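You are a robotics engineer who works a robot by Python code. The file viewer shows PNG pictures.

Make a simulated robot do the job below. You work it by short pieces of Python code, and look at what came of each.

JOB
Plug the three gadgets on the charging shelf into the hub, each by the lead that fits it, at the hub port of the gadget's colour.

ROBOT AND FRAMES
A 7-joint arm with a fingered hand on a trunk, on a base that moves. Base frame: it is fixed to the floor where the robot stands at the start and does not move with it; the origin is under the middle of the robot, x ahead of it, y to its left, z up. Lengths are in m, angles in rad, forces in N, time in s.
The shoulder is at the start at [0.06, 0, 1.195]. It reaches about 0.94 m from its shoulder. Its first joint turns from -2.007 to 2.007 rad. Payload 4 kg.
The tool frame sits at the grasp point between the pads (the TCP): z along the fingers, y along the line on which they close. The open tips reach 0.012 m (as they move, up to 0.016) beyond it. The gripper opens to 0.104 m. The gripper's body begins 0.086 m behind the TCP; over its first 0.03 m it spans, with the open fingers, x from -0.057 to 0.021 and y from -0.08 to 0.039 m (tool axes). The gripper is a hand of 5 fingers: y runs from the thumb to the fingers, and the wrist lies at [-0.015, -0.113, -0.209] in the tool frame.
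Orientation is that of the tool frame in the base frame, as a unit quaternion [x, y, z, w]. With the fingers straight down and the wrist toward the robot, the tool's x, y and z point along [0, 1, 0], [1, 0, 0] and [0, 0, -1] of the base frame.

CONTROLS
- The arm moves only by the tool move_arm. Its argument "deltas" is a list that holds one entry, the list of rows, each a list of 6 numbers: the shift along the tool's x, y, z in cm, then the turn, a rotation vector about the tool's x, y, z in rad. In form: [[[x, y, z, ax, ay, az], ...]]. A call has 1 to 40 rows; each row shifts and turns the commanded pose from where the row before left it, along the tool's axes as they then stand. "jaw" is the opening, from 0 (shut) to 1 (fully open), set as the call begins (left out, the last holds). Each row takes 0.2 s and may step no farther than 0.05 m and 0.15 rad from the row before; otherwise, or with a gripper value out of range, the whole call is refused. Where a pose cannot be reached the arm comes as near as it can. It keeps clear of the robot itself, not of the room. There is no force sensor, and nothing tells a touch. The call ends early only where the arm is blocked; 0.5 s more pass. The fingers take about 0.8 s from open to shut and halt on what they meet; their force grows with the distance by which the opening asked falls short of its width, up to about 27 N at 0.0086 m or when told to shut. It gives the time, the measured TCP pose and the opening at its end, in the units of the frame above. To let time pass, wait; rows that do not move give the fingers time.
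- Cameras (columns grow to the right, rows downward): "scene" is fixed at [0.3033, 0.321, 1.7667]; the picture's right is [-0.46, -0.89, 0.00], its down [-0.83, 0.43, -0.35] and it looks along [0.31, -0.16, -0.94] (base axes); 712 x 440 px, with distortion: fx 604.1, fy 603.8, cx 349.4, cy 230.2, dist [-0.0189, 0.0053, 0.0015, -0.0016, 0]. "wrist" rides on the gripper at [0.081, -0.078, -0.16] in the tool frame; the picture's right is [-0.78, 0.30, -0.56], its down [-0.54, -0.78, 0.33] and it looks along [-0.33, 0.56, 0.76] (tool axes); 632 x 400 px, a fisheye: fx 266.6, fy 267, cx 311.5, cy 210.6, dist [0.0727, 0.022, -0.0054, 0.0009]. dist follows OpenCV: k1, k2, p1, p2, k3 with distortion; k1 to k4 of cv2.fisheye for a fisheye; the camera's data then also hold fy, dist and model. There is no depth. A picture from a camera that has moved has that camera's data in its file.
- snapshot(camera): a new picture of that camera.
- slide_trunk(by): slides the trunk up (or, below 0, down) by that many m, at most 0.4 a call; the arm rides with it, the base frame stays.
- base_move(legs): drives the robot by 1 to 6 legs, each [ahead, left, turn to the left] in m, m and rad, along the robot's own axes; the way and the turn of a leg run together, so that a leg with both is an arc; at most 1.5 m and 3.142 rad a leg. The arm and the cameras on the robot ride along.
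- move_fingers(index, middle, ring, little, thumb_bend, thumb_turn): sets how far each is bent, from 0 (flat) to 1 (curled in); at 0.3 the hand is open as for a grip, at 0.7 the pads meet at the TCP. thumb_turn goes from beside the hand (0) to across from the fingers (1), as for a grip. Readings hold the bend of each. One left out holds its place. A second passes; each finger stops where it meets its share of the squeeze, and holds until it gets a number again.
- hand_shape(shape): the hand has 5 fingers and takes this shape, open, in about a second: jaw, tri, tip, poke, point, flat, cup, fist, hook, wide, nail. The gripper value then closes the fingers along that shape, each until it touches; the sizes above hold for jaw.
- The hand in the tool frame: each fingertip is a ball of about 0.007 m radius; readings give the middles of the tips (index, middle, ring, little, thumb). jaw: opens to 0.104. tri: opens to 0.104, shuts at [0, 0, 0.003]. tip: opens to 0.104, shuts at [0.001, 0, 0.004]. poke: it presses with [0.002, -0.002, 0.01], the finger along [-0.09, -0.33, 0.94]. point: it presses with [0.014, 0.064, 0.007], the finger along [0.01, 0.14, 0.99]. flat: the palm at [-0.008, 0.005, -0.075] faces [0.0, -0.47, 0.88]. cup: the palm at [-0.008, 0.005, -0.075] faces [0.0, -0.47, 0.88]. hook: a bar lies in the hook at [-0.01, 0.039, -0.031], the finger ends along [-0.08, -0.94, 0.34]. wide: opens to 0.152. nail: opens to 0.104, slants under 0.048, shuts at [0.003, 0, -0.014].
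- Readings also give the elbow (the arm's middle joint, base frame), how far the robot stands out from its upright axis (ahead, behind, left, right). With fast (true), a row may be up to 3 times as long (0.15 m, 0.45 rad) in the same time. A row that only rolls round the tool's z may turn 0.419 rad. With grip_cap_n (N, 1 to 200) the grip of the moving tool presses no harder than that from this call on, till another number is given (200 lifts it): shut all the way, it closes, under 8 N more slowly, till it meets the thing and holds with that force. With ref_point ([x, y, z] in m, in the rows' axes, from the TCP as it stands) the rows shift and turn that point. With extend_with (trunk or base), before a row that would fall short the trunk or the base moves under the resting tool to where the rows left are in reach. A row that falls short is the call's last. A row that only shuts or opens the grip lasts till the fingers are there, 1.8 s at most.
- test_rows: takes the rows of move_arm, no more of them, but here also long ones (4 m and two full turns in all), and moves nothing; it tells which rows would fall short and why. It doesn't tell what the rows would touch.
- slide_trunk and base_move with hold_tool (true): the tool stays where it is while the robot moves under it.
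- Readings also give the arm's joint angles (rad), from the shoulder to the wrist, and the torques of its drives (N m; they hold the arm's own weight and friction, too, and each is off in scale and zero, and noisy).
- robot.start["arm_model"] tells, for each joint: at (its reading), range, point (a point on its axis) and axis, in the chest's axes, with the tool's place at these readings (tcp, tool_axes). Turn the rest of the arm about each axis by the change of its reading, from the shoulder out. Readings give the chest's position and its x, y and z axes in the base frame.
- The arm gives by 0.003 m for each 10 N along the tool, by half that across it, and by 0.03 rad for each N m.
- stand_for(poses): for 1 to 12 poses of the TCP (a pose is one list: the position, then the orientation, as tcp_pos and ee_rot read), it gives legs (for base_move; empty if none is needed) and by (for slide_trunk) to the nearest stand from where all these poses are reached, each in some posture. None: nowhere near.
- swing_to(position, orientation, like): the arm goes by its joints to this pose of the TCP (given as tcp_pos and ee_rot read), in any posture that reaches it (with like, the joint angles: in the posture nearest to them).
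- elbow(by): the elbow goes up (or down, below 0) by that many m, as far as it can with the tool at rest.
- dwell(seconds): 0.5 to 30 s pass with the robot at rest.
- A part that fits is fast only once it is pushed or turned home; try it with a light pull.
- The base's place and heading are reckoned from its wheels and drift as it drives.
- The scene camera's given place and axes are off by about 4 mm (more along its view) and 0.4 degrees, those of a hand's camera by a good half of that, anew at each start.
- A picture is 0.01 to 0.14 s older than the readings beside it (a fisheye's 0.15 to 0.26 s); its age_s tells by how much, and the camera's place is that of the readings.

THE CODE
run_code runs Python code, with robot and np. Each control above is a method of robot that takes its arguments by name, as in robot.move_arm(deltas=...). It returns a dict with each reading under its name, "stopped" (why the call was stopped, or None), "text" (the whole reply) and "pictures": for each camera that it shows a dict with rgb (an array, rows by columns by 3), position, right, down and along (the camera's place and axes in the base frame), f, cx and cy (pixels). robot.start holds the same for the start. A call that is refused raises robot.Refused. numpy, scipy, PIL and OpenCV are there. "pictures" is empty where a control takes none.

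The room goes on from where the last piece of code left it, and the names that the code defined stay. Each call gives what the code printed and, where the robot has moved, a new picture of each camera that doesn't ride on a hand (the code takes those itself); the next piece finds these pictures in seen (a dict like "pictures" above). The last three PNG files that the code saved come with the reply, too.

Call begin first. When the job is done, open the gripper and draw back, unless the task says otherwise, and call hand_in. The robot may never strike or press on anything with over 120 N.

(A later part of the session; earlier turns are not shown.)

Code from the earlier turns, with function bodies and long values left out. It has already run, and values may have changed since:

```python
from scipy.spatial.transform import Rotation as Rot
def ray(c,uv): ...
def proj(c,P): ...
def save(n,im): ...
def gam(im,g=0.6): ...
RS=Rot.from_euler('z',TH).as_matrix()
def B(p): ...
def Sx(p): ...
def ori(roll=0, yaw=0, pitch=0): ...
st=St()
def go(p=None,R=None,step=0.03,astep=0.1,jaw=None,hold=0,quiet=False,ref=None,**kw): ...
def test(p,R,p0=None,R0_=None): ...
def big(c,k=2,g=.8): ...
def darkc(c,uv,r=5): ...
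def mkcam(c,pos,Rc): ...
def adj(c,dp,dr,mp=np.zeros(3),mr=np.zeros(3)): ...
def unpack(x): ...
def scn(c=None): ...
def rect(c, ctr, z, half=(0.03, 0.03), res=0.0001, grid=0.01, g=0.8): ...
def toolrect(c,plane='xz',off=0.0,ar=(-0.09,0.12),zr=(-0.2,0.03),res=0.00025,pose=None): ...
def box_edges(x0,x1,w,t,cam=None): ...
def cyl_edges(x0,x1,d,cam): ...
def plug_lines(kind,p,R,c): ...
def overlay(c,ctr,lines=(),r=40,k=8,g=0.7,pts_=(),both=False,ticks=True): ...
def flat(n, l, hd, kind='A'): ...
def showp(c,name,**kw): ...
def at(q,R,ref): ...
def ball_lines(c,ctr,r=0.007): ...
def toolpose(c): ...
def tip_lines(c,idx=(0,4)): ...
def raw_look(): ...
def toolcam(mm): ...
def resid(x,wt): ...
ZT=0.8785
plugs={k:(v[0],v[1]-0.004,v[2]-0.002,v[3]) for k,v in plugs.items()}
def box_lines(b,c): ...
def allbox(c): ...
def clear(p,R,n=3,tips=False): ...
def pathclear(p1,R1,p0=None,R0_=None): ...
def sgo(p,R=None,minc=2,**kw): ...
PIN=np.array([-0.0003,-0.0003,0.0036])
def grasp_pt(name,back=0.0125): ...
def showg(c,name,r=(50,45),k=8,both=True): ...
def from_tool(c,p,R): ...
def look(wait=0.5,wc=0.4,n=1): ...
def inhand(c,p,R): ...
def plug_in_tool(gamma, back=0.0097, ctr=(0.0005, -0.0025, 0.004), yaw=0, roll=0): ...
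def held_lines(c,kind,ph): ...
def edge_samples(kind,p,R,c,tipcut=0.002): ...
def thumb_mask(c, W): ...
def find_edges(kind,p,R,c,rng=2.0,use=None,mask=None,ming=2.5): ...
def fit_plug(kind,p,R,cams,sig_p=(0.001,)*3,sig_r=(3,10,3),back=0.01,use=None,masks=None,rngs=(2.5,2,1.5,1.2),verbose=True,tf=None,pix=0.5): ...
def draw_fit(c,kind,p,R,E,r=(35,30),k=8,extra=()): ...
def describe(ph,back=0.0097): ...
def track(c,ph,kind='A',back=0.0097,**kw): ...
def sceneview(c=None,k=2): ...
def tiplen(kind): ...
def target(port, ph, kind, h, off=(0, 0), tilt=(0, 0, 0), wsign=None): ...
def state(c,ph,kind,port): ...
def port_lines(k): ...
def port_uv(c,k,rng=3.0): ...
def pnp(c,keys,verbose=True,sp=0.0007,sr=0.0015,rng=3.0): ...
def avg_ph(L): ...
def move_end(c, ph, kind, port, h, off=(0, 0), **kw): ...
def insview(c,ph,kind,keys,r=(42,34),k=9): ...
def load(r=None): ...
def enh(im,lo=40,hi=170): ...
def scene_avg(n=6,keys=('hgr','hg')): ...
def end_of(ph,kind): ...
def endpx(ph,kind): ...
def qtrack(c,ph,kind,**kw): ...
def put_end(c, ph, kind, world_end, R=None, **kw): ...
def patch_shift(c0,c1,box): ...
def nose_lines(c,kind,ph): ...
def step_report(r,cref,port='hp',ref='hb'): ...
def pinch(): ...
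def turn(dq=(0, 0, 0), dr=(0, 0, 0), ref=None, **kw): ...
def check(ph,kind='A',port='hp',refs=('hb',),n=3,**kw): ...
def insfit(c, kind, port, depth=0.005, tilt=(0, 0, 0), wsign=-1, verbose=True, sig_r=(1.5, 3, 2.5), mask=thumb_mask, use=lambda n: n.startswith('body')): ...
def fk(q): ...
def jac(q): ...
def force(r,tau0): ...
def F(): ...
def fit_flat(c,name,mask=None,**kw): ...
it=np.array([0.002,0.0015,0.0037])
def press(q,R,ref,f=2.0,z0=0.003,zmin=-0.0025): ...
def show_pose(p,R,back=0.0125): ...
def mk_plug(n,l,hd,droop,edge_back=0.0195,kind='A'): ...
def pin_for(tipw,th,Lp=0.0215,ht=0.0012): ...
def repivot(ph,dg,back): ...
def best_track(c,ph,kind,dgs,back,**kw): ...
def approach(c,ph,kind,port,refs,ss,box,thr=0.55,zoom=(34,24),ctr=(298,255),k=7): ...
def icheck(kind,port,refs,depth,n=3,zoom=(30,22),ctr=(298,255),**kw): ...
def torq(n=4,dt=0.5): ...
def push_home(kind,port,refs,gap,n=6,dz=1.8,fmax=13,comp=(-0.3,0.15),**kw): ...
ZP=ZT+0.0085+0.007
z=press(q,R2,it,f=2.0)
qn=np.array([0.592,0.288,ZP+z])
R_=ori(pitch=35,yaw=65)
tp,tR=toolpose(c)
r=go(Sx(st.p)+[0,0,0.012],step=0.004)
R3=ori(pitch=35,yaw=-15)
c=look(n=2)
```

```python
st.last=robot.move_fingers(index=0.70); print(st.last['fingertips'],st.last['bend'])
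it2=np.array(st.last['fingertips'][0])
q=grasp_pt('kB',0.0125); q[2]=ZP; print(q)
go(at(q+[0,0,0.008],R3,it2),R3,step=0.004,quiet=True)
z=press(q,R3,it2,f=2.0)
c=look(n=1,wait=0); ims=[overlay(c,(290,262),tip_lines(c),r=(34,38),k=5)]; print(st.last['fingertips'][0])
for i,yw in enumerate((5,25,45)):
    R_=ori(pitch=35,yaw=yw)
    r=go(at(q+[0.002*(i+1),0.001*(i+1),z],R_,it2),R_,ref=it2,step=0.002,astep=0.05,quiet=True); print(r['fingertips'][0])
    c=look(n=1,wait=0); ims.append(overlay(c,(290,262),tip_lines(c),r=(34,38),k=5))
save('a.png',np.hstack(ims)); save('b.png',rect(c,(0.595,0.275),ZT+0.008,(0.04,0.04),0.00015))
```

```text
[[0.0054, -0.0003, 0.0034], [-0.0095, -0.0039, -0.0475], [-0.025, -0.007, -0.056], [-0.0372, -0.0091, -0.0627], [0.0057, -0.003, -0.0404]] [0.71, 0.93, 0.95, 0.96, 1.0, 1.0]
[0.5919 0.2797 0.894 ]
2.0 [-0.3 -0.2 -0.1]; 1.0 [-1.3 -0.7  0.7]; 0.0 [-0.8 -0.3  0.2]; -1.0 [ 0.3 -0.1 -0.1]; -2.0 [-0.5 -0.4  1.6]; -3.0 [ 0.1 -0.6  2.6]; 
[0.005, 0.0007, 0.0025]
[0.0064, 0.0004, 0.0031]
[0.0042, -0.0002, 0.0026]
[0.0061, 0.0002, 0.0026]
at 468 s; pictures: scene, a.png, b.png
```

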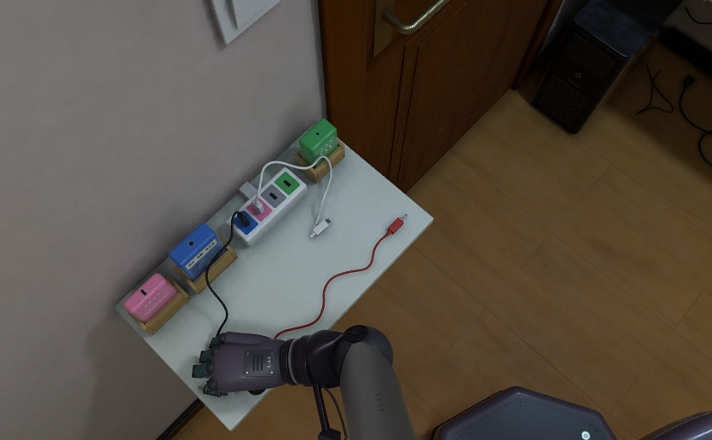

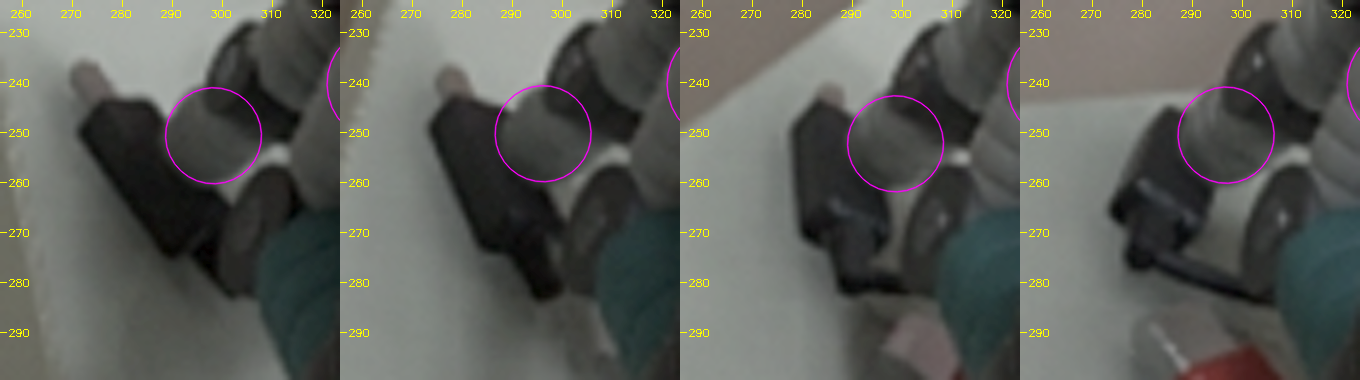

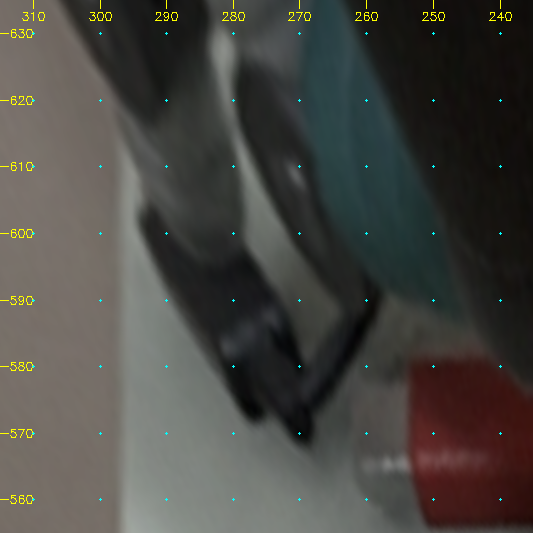

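```python
r=go(Sx(st.p)+[0,0,0.012],step=0.004,quiet=True)
R2=ori(pitch=35,yaw=10)
go(at([0.612,0.272,ZP+0.008],R2,it2),R2,ref=it2)
c=look(n=2)
plugs['kB']=('B',0.606,0.289,33)
im=fit_flat(c,'kB');save('a.png',fit_flat(c,'kB')); save('b.png',rect(c,(0.595,0.27),ZT+0.008,(0.05,0.05),0.00015))
tp,tR=toolpose(c); print(Sx(tp+tR@c['tips'][0]))
```

```text
tcp [0.61   0.2639 0.9073] err mm [-1.3 -2.5  2.3] rot err [ 0.02  0.14 -0.33] open 0.0291 q [-1.541, 1.354, -0.763, 1.738, 0.517, -0.675, 0.607] 
fit shift mm [-0.49 -0.07  0.01] rot deg [-0. -0. -1.] sd [0.21 0.15 0.1  0.3  0.28 0.76] n [87] cost 5.8
kB [ 0.6057  0.2885 31.9811]
fit shift mm [-0.01  0.    0.01] rot deg [-0.  -0.  -0.1] sd [0.21 0.15 0.1  0.3  0.28 0.76] n [87] cost 5.8
kB [ 0.6057  0.2885 31.9252]
[0.6118 0.2702 0.9042]
at 472 s; pictures: scene, a.png, b.png
```

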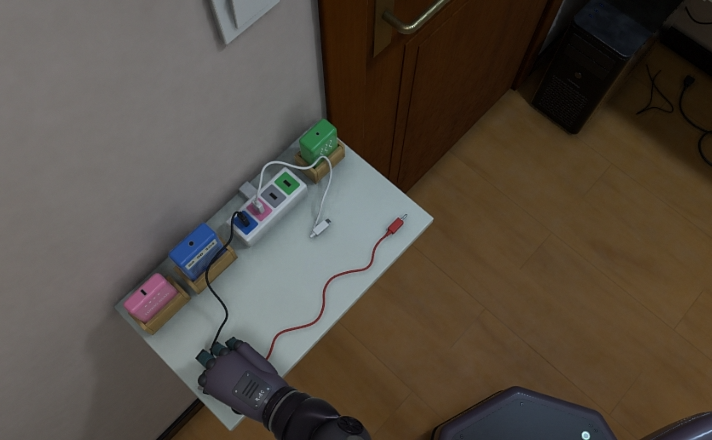

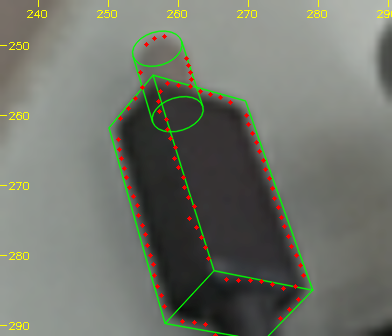

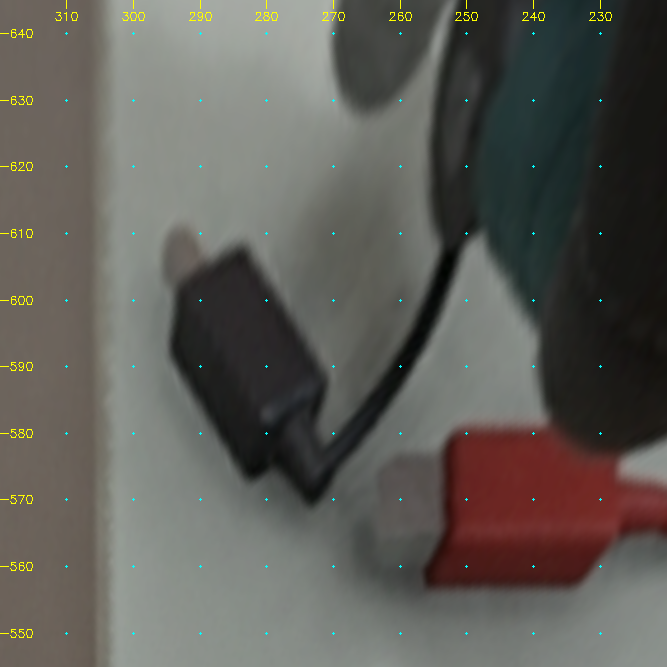

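```python
def arcpt(cn,hd,along,side):
    h=np.radians(hd); return np.array([cn[0]+along*np.cos(h)+side*np.sin(h),cn[1]+along*np.sin(h)-side*np.cos(h)])
cn=grasp_pt('kB',0.021)[:2]; zb=ZT+0.007
p0=arcpt(cn,32,0.018,0.0165)
go(at([*p0,ZP+0.004],R2,it2),R2,step=0.004,quiet=True)
r=go(at([*p0,zb],R2,it2),R2,step=0.003)
ims=[]
for hd in (32,47,62):
    p=arcpt(cn,hd,0.018,0.013)
    r=go(at([*p,zb],R2,it2),R2,step=0.002,quiet=True)
    c=look(n=1,wait=0); ims.append(overlay(c,(285,262),tip_lines(c),r=(36,40),k=5))
save('a.png',np.hstack(ims)); save('b.png',rect(c,(0.595,0.275),ZT+0.008,(0.04,0.04),0.00015))
```

```text
tcp [0.6099 0.2661 0.8909] err mm [-1.2 -1.2  2.4] rot err [-0.03  0.14 -0.18] open 0.0291 q [-1.543, 1.405, -0.761, 1.709, 0.546, -0.681, 0.616]
at 477 s; pictures: scene, a.png, b.png
```

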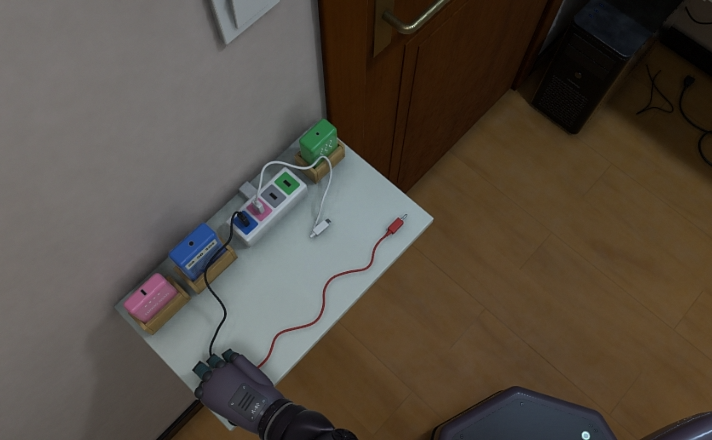

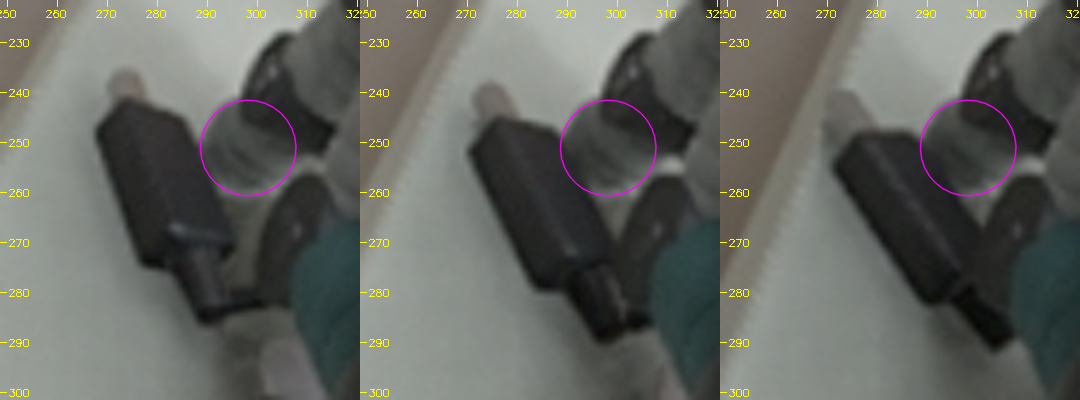

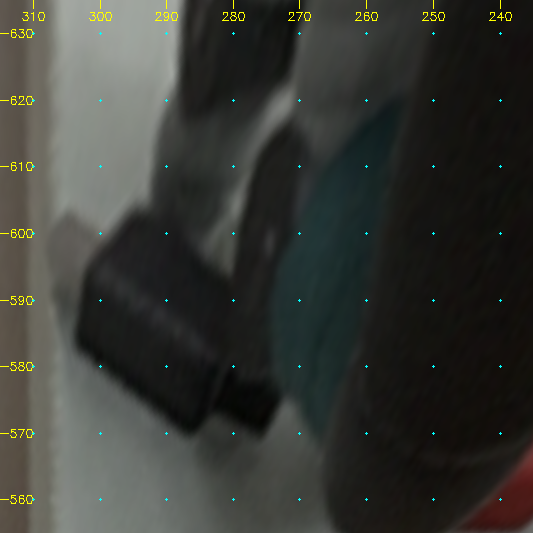

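```python
plugs['kB']=('B',0.598,0.296,55)
im=fit_flat(c,'kB'); ims=[fit_flat(c,'kB')]
tp,tR=toolpose(c); print(Sx(tp+tR@c['tips'][0]))
p=arcpt(cn,77,0.018,0.013)
r=go(at([*p,zb],R2,it2),R2,step=0.002,quiet=True)
c=look(n=2,wait=0); plugs['kB']=('B',0.593,0.298,70); fit_flat(c,'kB'); ims.append(fit_flat(c,'kB'))
save('a.png',np.hstack(ims)); save('b.png',overlay(c,(285,262),tip_lines(c),r=(46,46),k=8))
```

```text
fit shift mm [3.21 0.4  0.  ] rot deg [-0. -0. -3.] sd [0.18 0.22 0.1  0.3  0.29 1.04] n [84] cost 11.3
kB [ 0.5999  0.2985 51.9657]
fit shift mm [ 0.05 -0.02 -0.  ] rot deg [-0.   0.  -0.2] sd [0.18 0.22 0.1  0.3  0.29 1.05] n [84] cost 9.1
kB [ 0.6     0.2985 51.7583]
[0.6075 0.2858 0.888 ]
fit shift mm [-1.47  1.92 -0.01] rot deg [ 0.  -0.1 -6.5] sd [0.47 0.26 0.1  0.3  0.3  1.63] n [52] cost 9.1
kB [ 0.5917  0.2968 63.4734]
fit shift mm [-0.71  0.05 -0.01] rot deg [ 0.  -0.  -1.4] sd [0.42 0.26 0.1  0.3  0.3  1.74] n [52] cost 6.8
kB [ 0.5916  0.2961 62.0832]
at 478 s; pictures: scene, a.png, b.png
```

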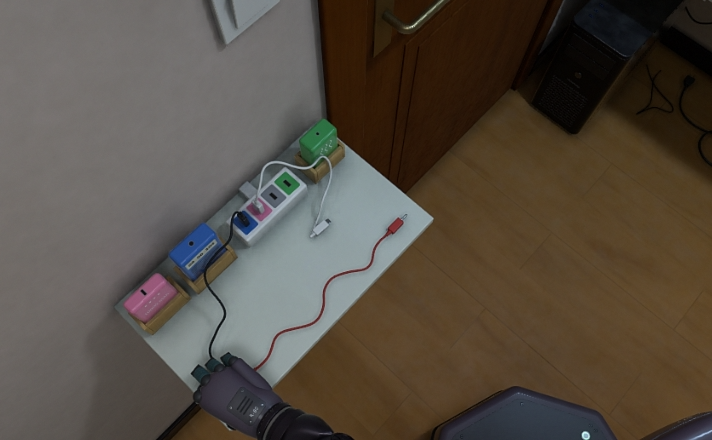

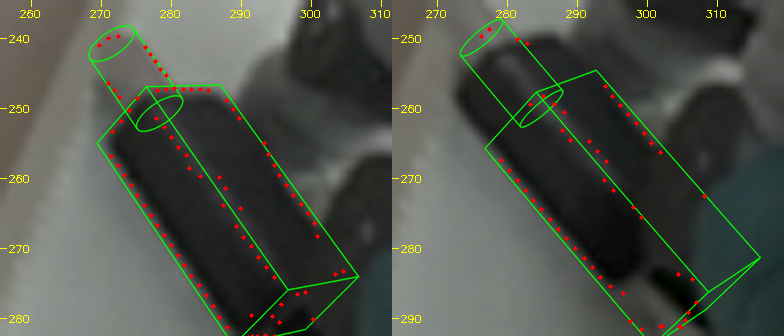

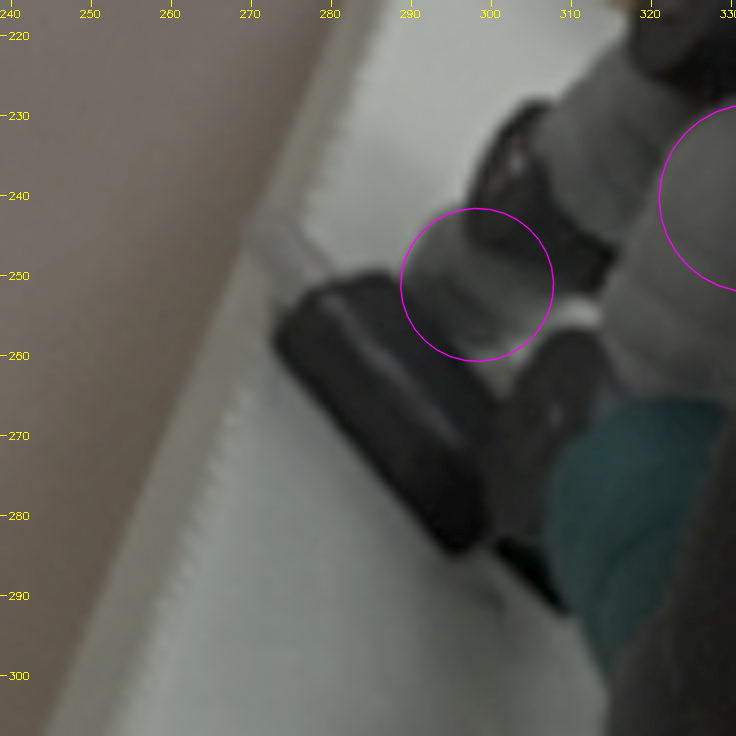

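```python
def edge_lines():
    return [(np.array([B([n_,0.3014,ZT]) for n_ in np.linspace(0.534,0.794,30)]),(255,255,0)),(np.array([B([0.534,l_,ZT]) for l_ in np.linspace(-0.1368,0.3014,40)]),(255,255,0)),(np.array([B([n_,-0.1368,ZT]) for n_ in np.linspace(0.534,0.794,30)]),(255,255,0))]
plugs['kB']=('B',0.596,0.305,65); fit_flat(c,'kB'); im=fit_flat(c,'kB')
kind,n_,l_,hd=plugs['kB']; p_,R_=flat(n_,l_,hd,kind)
save('a.png',overlay(c,(275,265),plug_lines('B',p_,R_,c)+edge_lines(),r=(60,60),k=7))
```

```text
fit shift mm [ 0.    0.32 -0.01] rot deg [ 0.  -0.  -2.4] sd [0.56 0.25 0.1  0.3  0.3  1.37] n [64] cost 10.3
kB [ 0.5961  0.305  62.5908]
fit shift mm [ 0.03  0.02 -0.01] rot deg [ 0.   0.  -0.2] sd [0.57 0.24 0.1  0.3  0.3  1.37] n [64] cost 10.0
kB [ 0.5961  0.305  62.3842]
at 478 s; pictures: a.png
```

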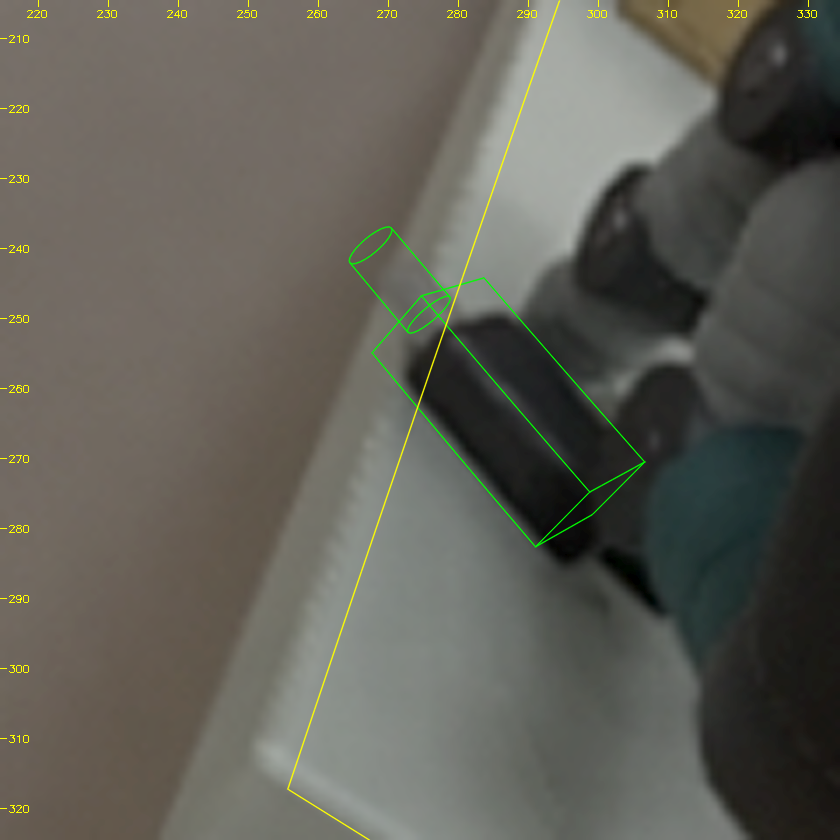

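```python
p=p+np.array([-0.008,0.0015])
r=go(at([*p,zb],R2,it2),R2,step=0.002,quiet=True)
c=look(n=2,wait=0.5); plugs['kB']=('B',0.585,0.302,80); fit_flat(c,'kB'); fit_flat(c,'kB')
kind,n_,l_,hd=plugs['kB']; p_,R_=flat(n_,l_,hd,kind)
save('a.png',overlay(c,(280,270),plug_lines('B',p_,R_,c)+edge_lines(),r=(45,50),k=7,both=True))
```

```text
fit shift mm [ 1.27  1.64 -0.01] rot deg [ 0.  0. -1.] sd [0.13 0.24 0.1  0.3  0.29 1.09] n [95] cost 19.9
kB [ 0.5838  0.3035 78.9591]
fit shift mm [ 0.    0.01 -0.01] rot deg [ 0.  0. -0.] sd [0.13 0.24 0.1  0.3  0.29 1.08] n [95] cost 19.3
kB [ 0.5838  0.3035 78.9232]
at 480 s; pictures: scene, a.png
```

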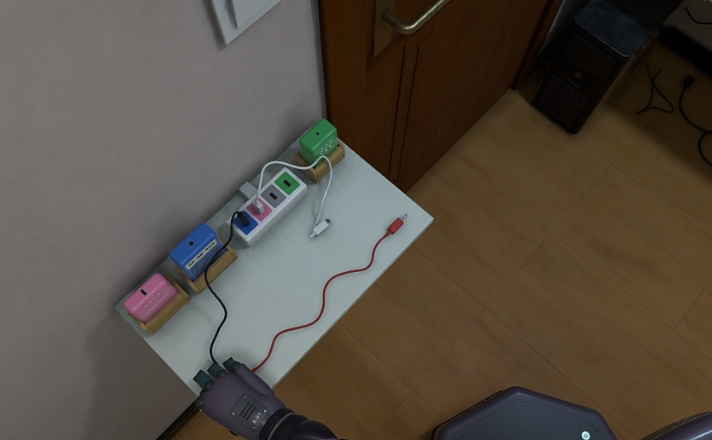

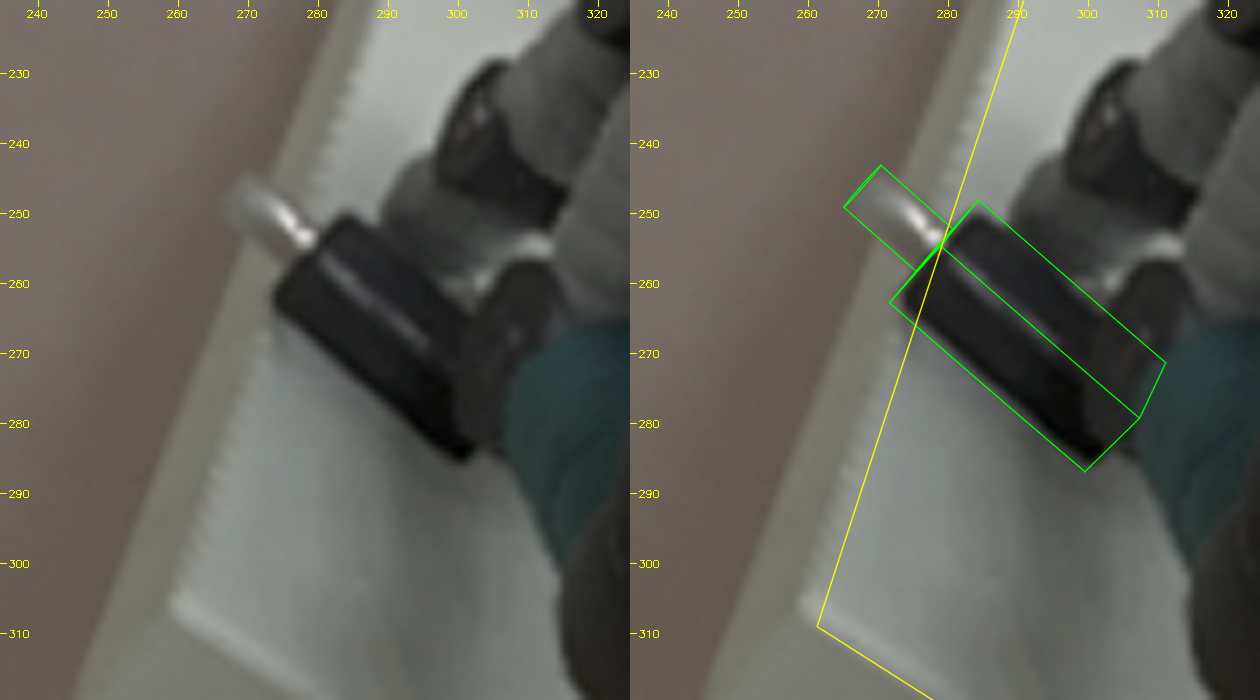

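```python
p=p+np.array([-0.004,0.0])
r=go(at([*p,zb],R2,it2),R2,step=0.002,quiet=True)
go(at([p[0]+0.003,p[1],ZP+0.006],R2,it2),R2,step=0.003,quiet=True)
go(at([0.585,0.278,ZP+0.006],R2,it2),R2,step=0.003,quiet=True)
c=look(n=2,wait=0.5); plugs['kB']=('B',0.579,0.303,87); fit_flat(c,'kB'); fit_flat(c,'kB')
kind,n_,l_,hd=plugs['kB']; p_,R_=flat(n_,l_,hd,kind)
tp,tR=toolpose(c); print(Sx(tp+tR@c['tips'][0]))
save('a.png',overlay(c,(280,270),plug_lines('B',p_,R_,c)+edge_lines(),r=(45,50),k=7,both=True))
```

```text
fit shift mm [0.05 0.42 0.  ] rot deg [-0.   0.1 -1.4] sd [0.13 0.21 0.1  0.29 0.29 0.96] n [103] cost 17.7
kB [ 0.5788  0.3031 85.5557]
fit shift mm [ 0.   -0.01  0.  ] rot deg [-0.   0.1 -0. ] sd [0.13 0.21 0.1  0.29 0.29 0.96] n [102] cost 16.5
kB [ 0.5788  0.3031 85.5226]
[0.5851 0.2756 0.9025]
at 484 s; pictures: scene, a.png
```

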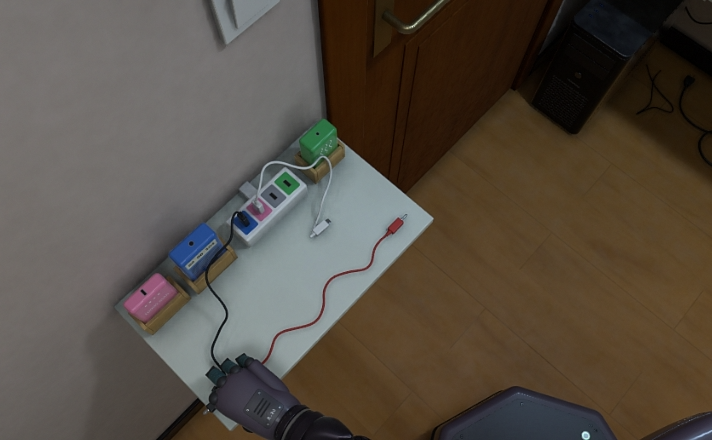

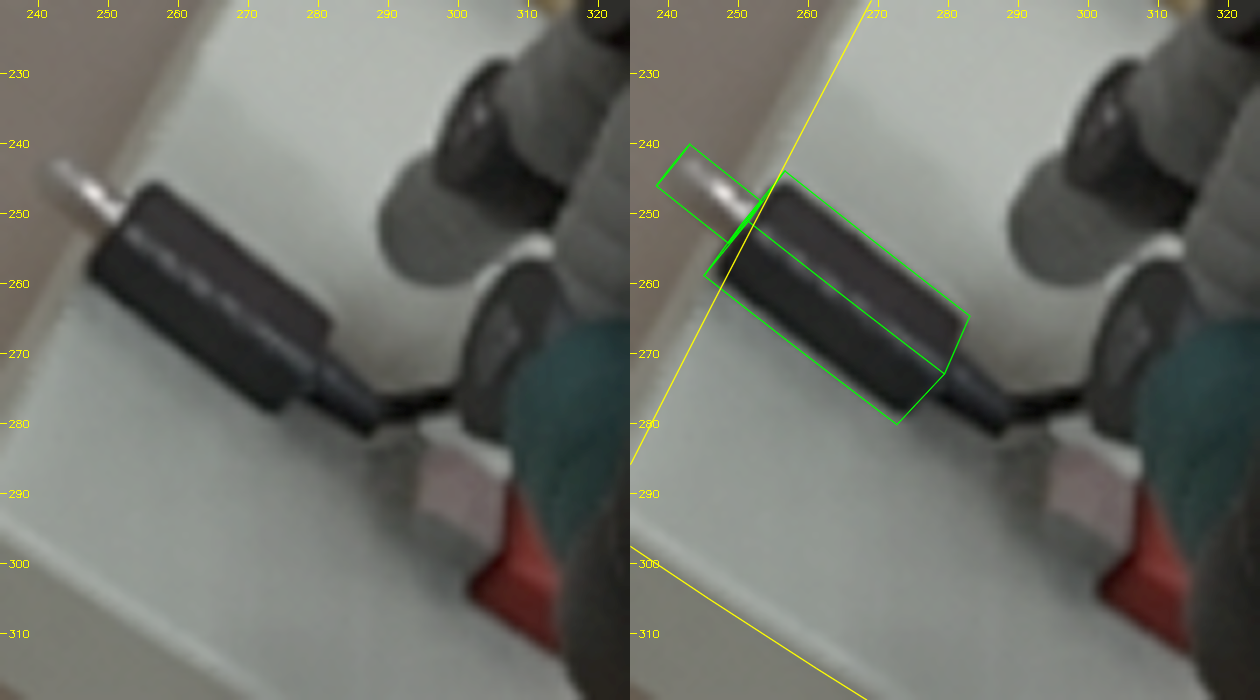

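```python
q=grasp_pt('kB',0.0215); q[2]=ZP; q[1]+=0.0015; print(q)
go(at(q+[0,0,0.005],R2,it2),R2,step=0.003,quiet=True)
z=press(q-[0,0,0.0005],R2,it2,f=1.8,z0=0.002,zmin=-0.003)-0.0005
c=look(n=1,wait=0); ims=[overlay(c,(280,255),tip_lines(c)+edge_lines(),r=(40,38),k=5)]; print(st.last['fingertips'][0])
for d_ in (0.009,0.017):
    r=go(at(q+[d_*0.15,d_,z],R2,it2),R2,step=0.002,quiet=True); print(r['fingertips'][0])
    c=look(n=1,wait=0.5); ims.append(overlay(c,(280,255),tip_lines(c)+edge_lines(),r=(40,38),k=5))
save('a.png',np.hstack(ims))
plugs['kB']=('B',0.5815,0.319,86); fit_flat(c,'kB'); save('b.png',fit_flat(c,'kB'))
```

```text
[0.5772 0.2831 0.894 ]
1.0 [ 0.8  0.  -0.1]; 0.0 [-0.5 -0.4  0.7]; -1.0 [-0.4 -0.2  0.3]; -2.0 [-0.5 -0.2  0.4]; -3.0 [-0.3 -0.3  1.2]; 
[0.0046, 0.0007, 0.0032]
[0.0056, 0.0002, 0.0026]
[0.005, 0.0003, 0.0027]
fit shift mm [-1.59  1.75 -0.01] rot deg [0.  0.1 4. ] sd [0.16 0.25 0.1  0.3  0.3  1.38] n [94] cost 24.2
kB [ 0.5789  0.3176 90.0221]
fit shift mm [-0.01  0.04 -0.01] rot deg [0.  0.1 1.1] sd [0.17 0.25 0.1  0.3  0.3  1.38] n [94] cost 22.5
kB [ 0.5787  0.3175 91.1226]
at 493 s; pictures: scene, a.png, b.png
```

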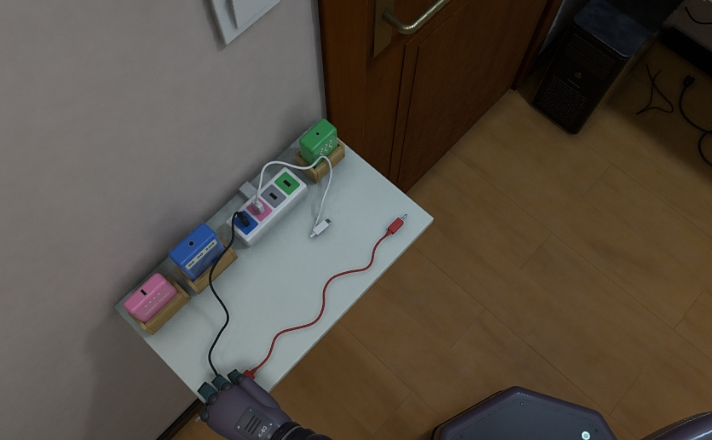

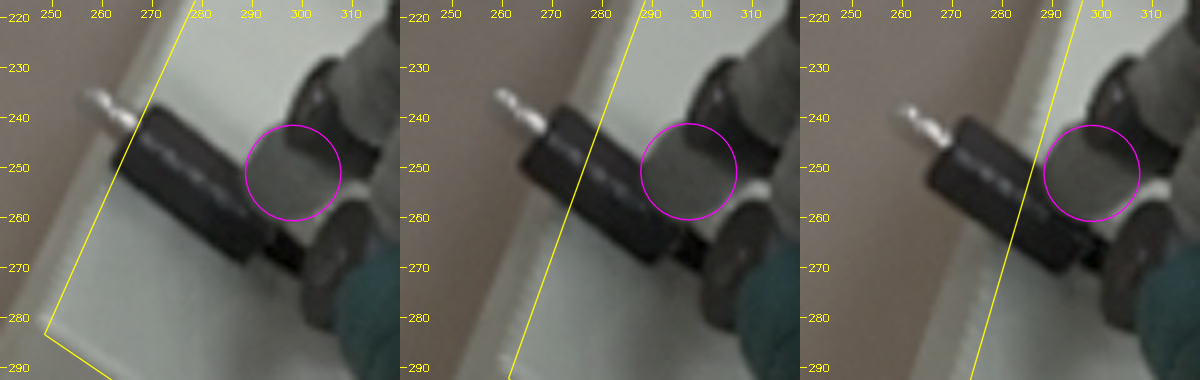

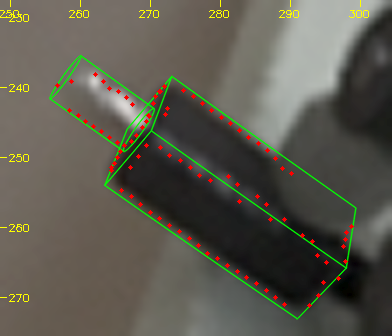

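```python
d_=0.021
r=go(at(q+[0.003,d_,z],R2,it2),R2,step=0.001,quiet=True); print(r['fingertips'][0])
c=look(n=1,wait=0.5); ims=[overlay(c,(280,255),tip_lines(c)+edge_lines(),r=(40,38),k=5)]
for dz in (0.003,0.007):
    r=go(at(q+[0.003,d_,z+dz],R2,it2),R2,step=0.001,quiet=True)
    c=look(n=1,wait=0.5); ims.append(overlay(c,(280,255),tip_lines(c)+edge_lines(),r=(40,38),k=5))
save('a.png',np.hstack(ims))
plugs['kB']=('B',0.579,0.3215,91); fit_flat(c,'kB'); save('b.png',fit_flat(c,'kB'))
```

```text
[0.0053, 0.0011, 0.003]
fit shift mm [-1.46  1.34 -0.  ] rot deg [ -0.   -0.  -10.6] sd [0.17 0.39 0.1  0.3  0.3  1.98] n [54] cost 10.8
kB [ 0.5795  0.3199 80.4163]
fit shift mm [-0.33  0.05 -0.  ] rot deg [-0.  -0.  -2.1] sd [0.18 0.41 0.1  0.3  0.3  2.16] n [43] cost 4.2
kB [ 0.5798  0.3195 78.3189]
at 500 s; pictures: scene, a.png, b.png
```

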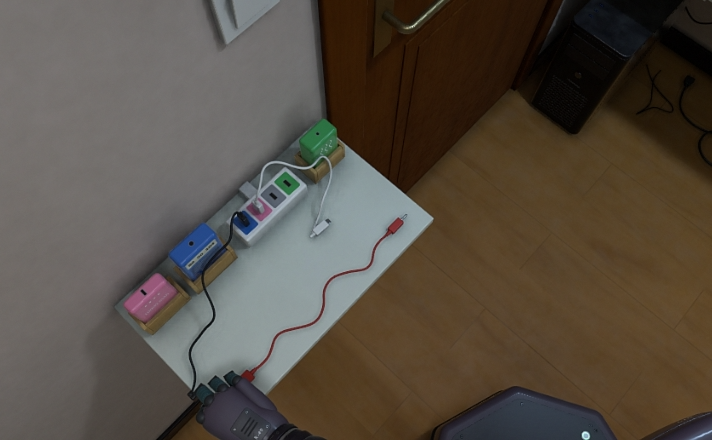

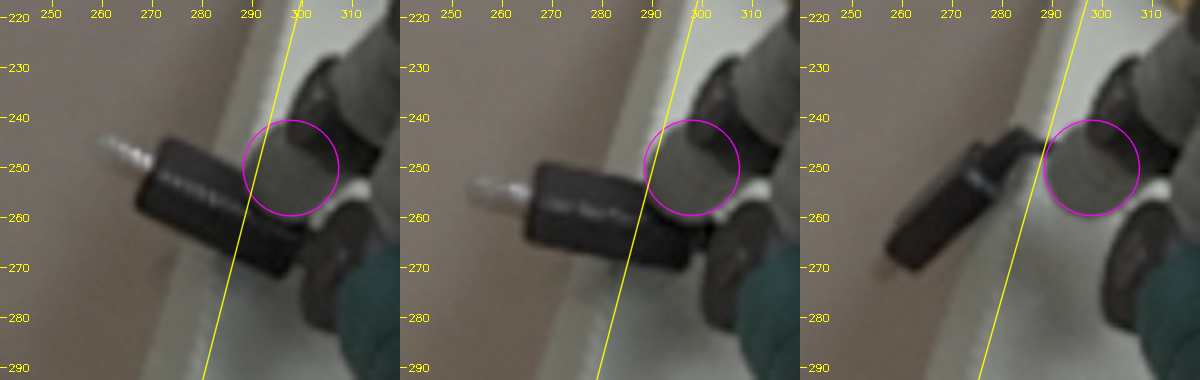

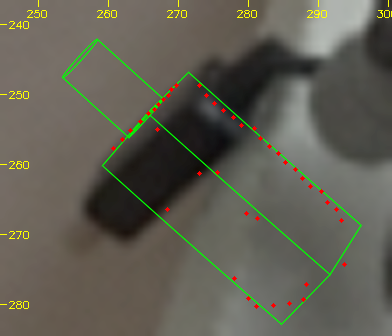

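```python
cA=c
go(Sx(st.p)+[0,0,0.03],step=0.006,quiet=True)
R4=ori(pitch=25,yaw=0,roll=-10)
print(test(np.array([0.575,0.335,0.92]),R4))
go([0.575,0.335,0.92],R4,step=0.015)
c=look(n=2); cB=c
save('a.png',gam(c['rgb'],0.7))
save('b.png',overlay(c,B([0.59,0.31,0.865]),edge_lines(),r=(50,50),k=7))
```

```text
every row is in reach
fingertips at the last pose, as now bent (base frame): [[0.434, 0.508, 0.921], [0.41, 0.495, 0.965], [0.408, 0.479, 0.975], [0.406, 0.467, 0.981], [0.41, 0.509, 0.958]]
tcp [0.573  0.3343 0.9239] err mm [-2.  -0.7  3.9] rot err [ 0.12  0.13 -0.09] open 0.029 q [-1.484, 1.129, -0.422, 1.504, 1.637, -0.609, -0.777] 
at 504 s; pictures: scene, a.png, b.png
```

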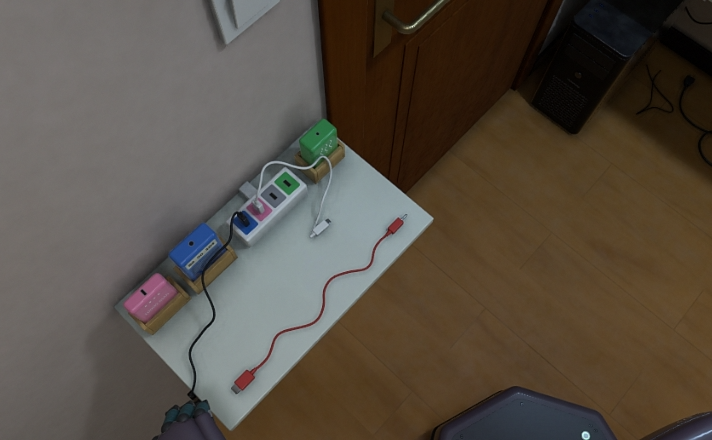

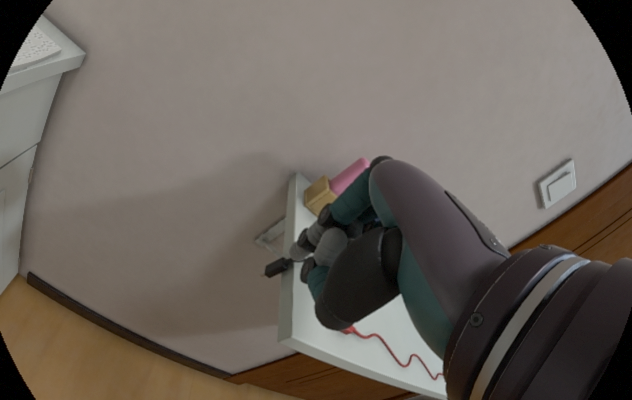

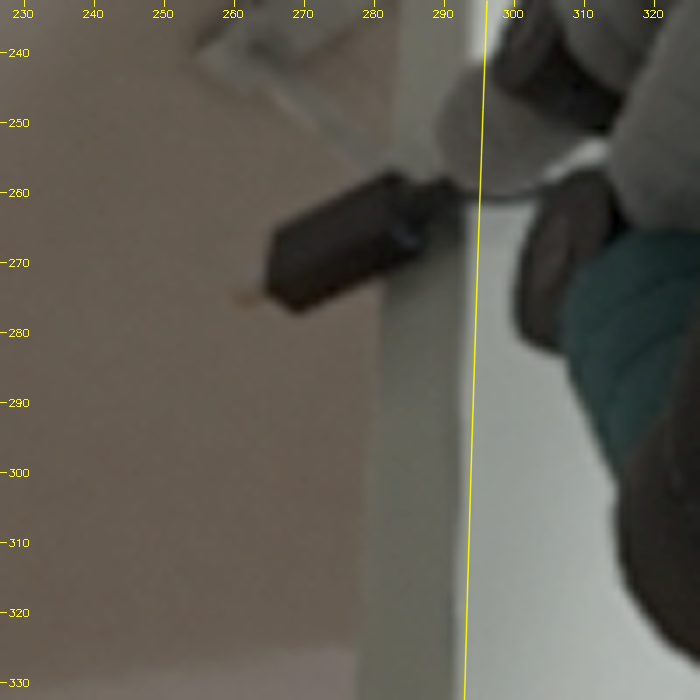

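```python
def hit(c,uv,axis,val):
    o,d=ray(c,uv); o=Sx(o); d=RS.T@d; t=(val-o[axis])/d[axis]; return o+t*d
print('cabinet floor/wall',hit(cB,(25,275),2,0.0),hit(cB,(25,275),0,0.794),'top corner',hit(cB,(85,55),0,0.794))
def tri(obs):
    A=np.zeros((3,3));b=np.zeros(3)
    for c_,uv in obs:
        o,d=ray(c_,uv); P=np.eye(3)-np.outer(d,d); A+=P; b+=P@o
    X=np.linalg.solve(A,b); return Sx(X),[np.round(proj(c_,X)-uv,1) for c_,uv in obs]
print('tip end',tri([(cA,(256,271)),(cB,(261.5,275))]))
print('joint',tri([(cA,(283.5,243.5)),(cB,(291,261))]))
print(hit(cB,(261.5,275),1,0.3075),hit(cB,(291,261),1,0.3065))
s=scene_avg(4); save('a.png',overlay(s,B([0.59,0.305,0.87]),edge_lines(),r=(25,25),k=12,both=True))
```

```text
cabinet floor/wall [0.7975 0.6538 0.    ] [0.794  0.6516 0.01  ] top corner [0.794  0.6496 0.7924]
tip end (array([0.6138, 0.31  , 0.8392]), [array([-0.6,  0.3]), array([ 0.5, -0.3])])
joint (array([0.6087, 0.3089, 0.8821]), [array([-1.2,  0.6]), array([ 1.1, -0.5])])
[0.6172 0.3075 0.8348] [0.612  0.3065 0.8781]
scene offset px [0.05 0.05]
at 504 s; pictures: a.png
```

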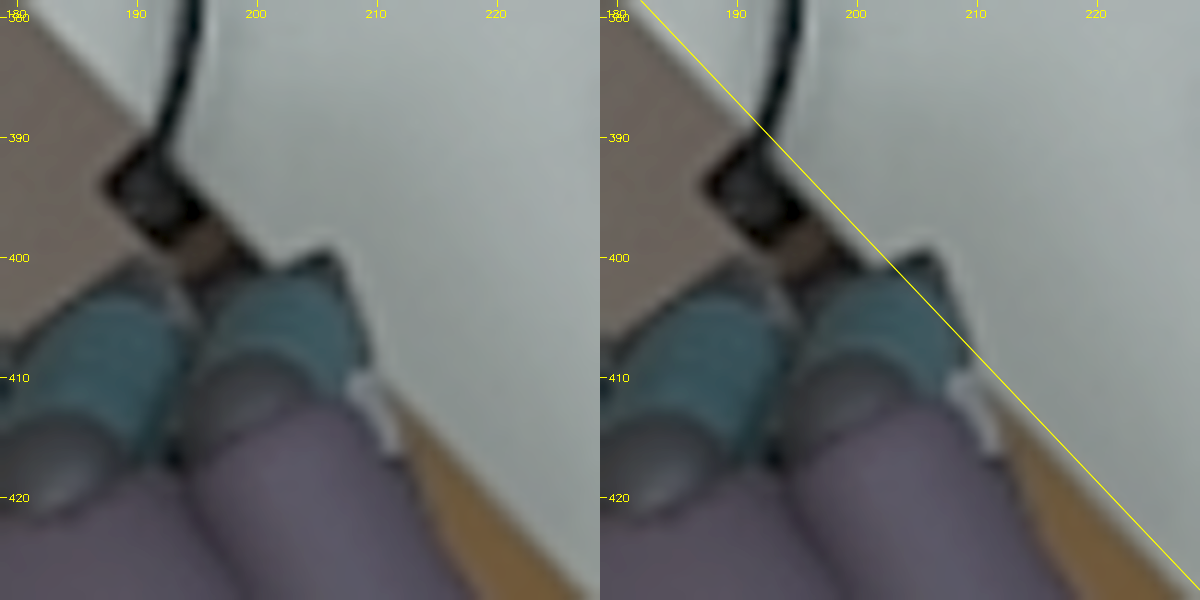

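```python
go([0.59,0.36,0.93],step=0.015,quiet=True)
st.last=robot.hand_shape(shape='tip')
R5=ori(roll=-35,pitch=2)
pg=np.array([0.612,0.3085,0.856]); zt=RS.T@R5[:,2]
print(clear(at(pg,R5,PIN),R5,n=4))
print(test(at(pg-0.035*zt,R5,PIN),R5))
go(at(pg-0.07*zt,R5,PIN),R5,step=0.015,jaw=0.3,quiet=True)
go(at(pg-0.03*zt,R5,PIN),R5,step=0.01)
c=look(n=2); cC=c
print(c['tips'][[0,4]])
def hang(n,l,z,tw=0):
    w=np.array([-1.,0,0]); a=np.array([0,0,-1.]); return B([n,l,z]),RS@Rot.from_euler('z',tw,degrees=True).as_matrix()@np.stack([a,w,np.cross(a,w)],1)
p_,R_=hang(0.612,0.3075,0.845)
save('a.png',overlay(c,(285,262),plug_lines('B',p_,R_,c)+edge_lines()+tip_lines(c),r=(50,50),k=6,both=True)); save('b.png',gam(c['rgb'],0.7))
```

```text
[(7.1, 'idip', 'shelf'), (8.0, 'mpip', 'shelf'), (9.0, 'tip_', 'shelf'), (10.5, 'mdip', 'shelf')]
every row is in reach
fingertips at the last pose, as now bent (base frame): [[0.52, 0.527, 0.89], [0.457, 0.528, 0.935], [0.456, 0.519, 0.951], [0.455, 0.513, 0.962], [0.413, 0.491, 0.887]]
tcp [0.6112 0.3258 0.8861] err mm [-0.1 -2.2  2.8] rot err [-0.12  0.04 -0.23] open 0.0317 q [-1.159, 1.354, -0.042, 0.845, 2.149, -1.087, -1.962] 
[[ 0.0001  0.0218  0.0042]
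 [-0.0013 -0.023   0.0031]]
at 510 s; pictures: scene, a.png, b.png
```

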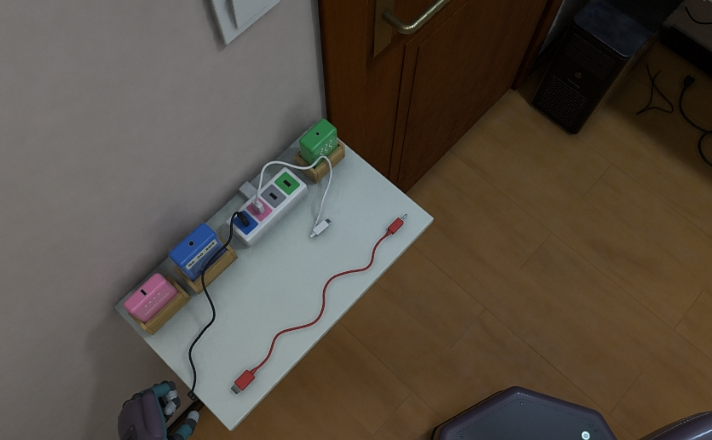

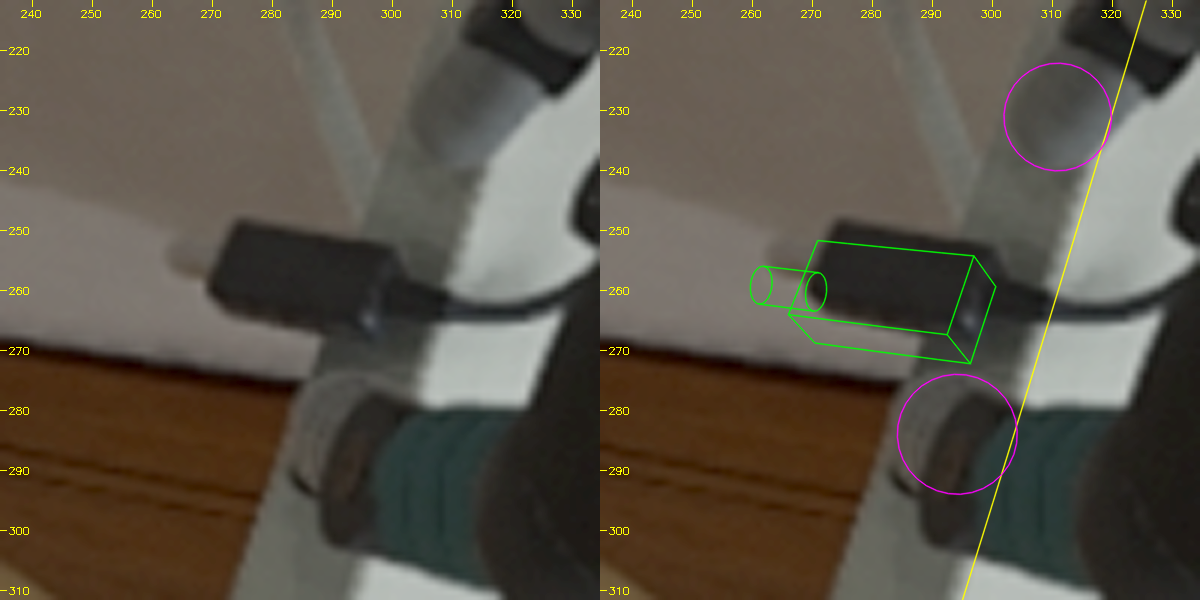

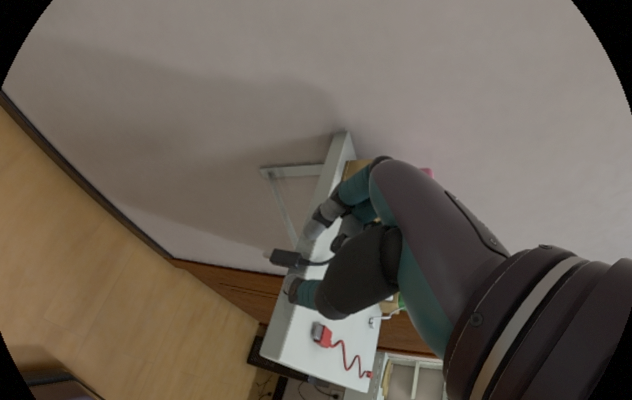

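```python
print('tip end',tri([(cA,(256,271)),(cB,(261.5,275)),(cC,(263.5,253.5))]))
print('joint',tri([(cA,(283.5,243.5)),(cB,(291,261)),(cC,(309,262))]))
print('shelf top edge',hit(cC,(303,285),1,0.3014),hit(cC,(297,305),2,ZT),'bottom',hit(cC,(279.5,290),1,0.3014))
(pp,RR),E=fit_plug('B',*hang(0.6155,0.3075,0.847),[cC],sig_p=(0.003,0.003,0.001),sig_r=(8,3,3),rngs=(3,2.5,2,1.5))
print(Sx(pp),np.round(RS.T@RR,3))
save('a.png',draw_fit(cC,'B',pp,RR,E[0]))
```

```text
tip end (array([0.6164, 0.3091, 0.837 ]), [array([-0.4,  0.8]), array([ 0.1, -0.9]), array([0.2, 0.5])])
joint (array([0.6132, 0.3072, 0.8798]), [array([-0.4,  1.1]), array([ 0.8, -2.1]), array([-0.9,  1.2])])
shelf top edge [0.5965 0.3014 0.8784] [0.5797 0.3013 0.8785] bottom [0.5893 0.3014 0.8595]
fit shift mm [0.74 0.36 0.56] rot deg [ 1.6 -3.3 -2.3] sd [0.64 0.46 0.89 4.23 1.6  0.92] n [78] cost 6.7
[0.6155 0.3086 0.8463] [[ 0.041 -0.999  0.027]
 [ 0.058  0.029  0.998]
 [-0.997 -0.039  0.059]]
at 510 s; pictures: a.png
```

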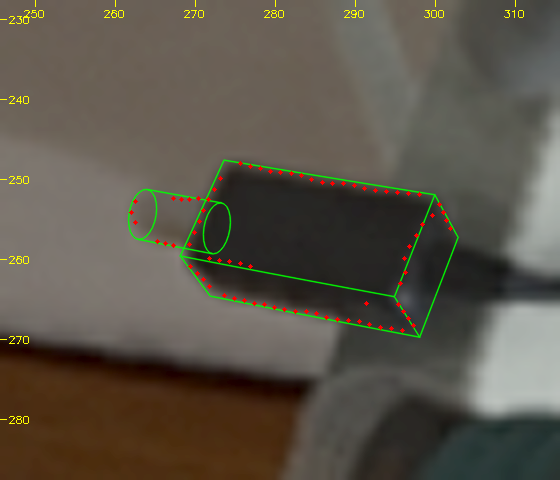

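```python
tp,tR=toolpose(cC); dp=Sx(cC['cmd'][0]-tp); print(dp)
pg=np.array([0.615,0.3092,0.8565])
go(at(pg+dp-0.012*zt,R5,PIN),R5,step=0.004,quiet=True,jaw=0.26)
tau0=st.last['joint torques']
r=go(at(pg+dp,R5,PIN),R5,step=0.002); print(force(r,tau0)[0])
c=look(n=2); tp,tR=toolpose(c); print([Sx(tp+tR@t) for t in c['tips'][[0,4]]])
(pp,RR),E=fit_plug('B',pp,RR,[c],sig_p=(0.002,0.002,0.001),sig_r=(8,3,3),rngs=(3,2.5,2,1.5),masks=[thumb_mask]); print(Sx(pp)); ph=inhand(c,pp,RR); describe(ph,0.0105)
save('a.png',overlay(c,(295,258),plug_lines('B',pp,RR,c)+edge_lines()+tip_lines(c),r=(42,42),k=7,both=True))
```

```text
[ 0.0005  0.0012 -0.0019]
tcp [0.6144 0.3108 0.8611] err mm [-1.3 -1.9  3.7] rot err [-0.12  0.04 -0.23] open 0.0264 q [-1.14, 1.391, -0.047, 0.852, 2.124, -1.047, -1.927] 
[-0.7  0.3  0.6]
[array([0.6367, 0.3101, 0.8571]), array([0.5931, 0.3102, 0.8567])]
fit shift mm [-0.33  0.34  0.45] rot deg [-1.7  0.  -0.4] sd [0.54 0.47 0.88 4.06 2.01 1.18] n [67] cost 6.4
[0.6153 0.3091 0.8466]
gamma 38.3  lean y 0.8  width axis [ 0.0056 -0.9999  0.0136] pinch [-1.3 -0.5  4.2]
at 514 s; pictures: scene, a.png
```

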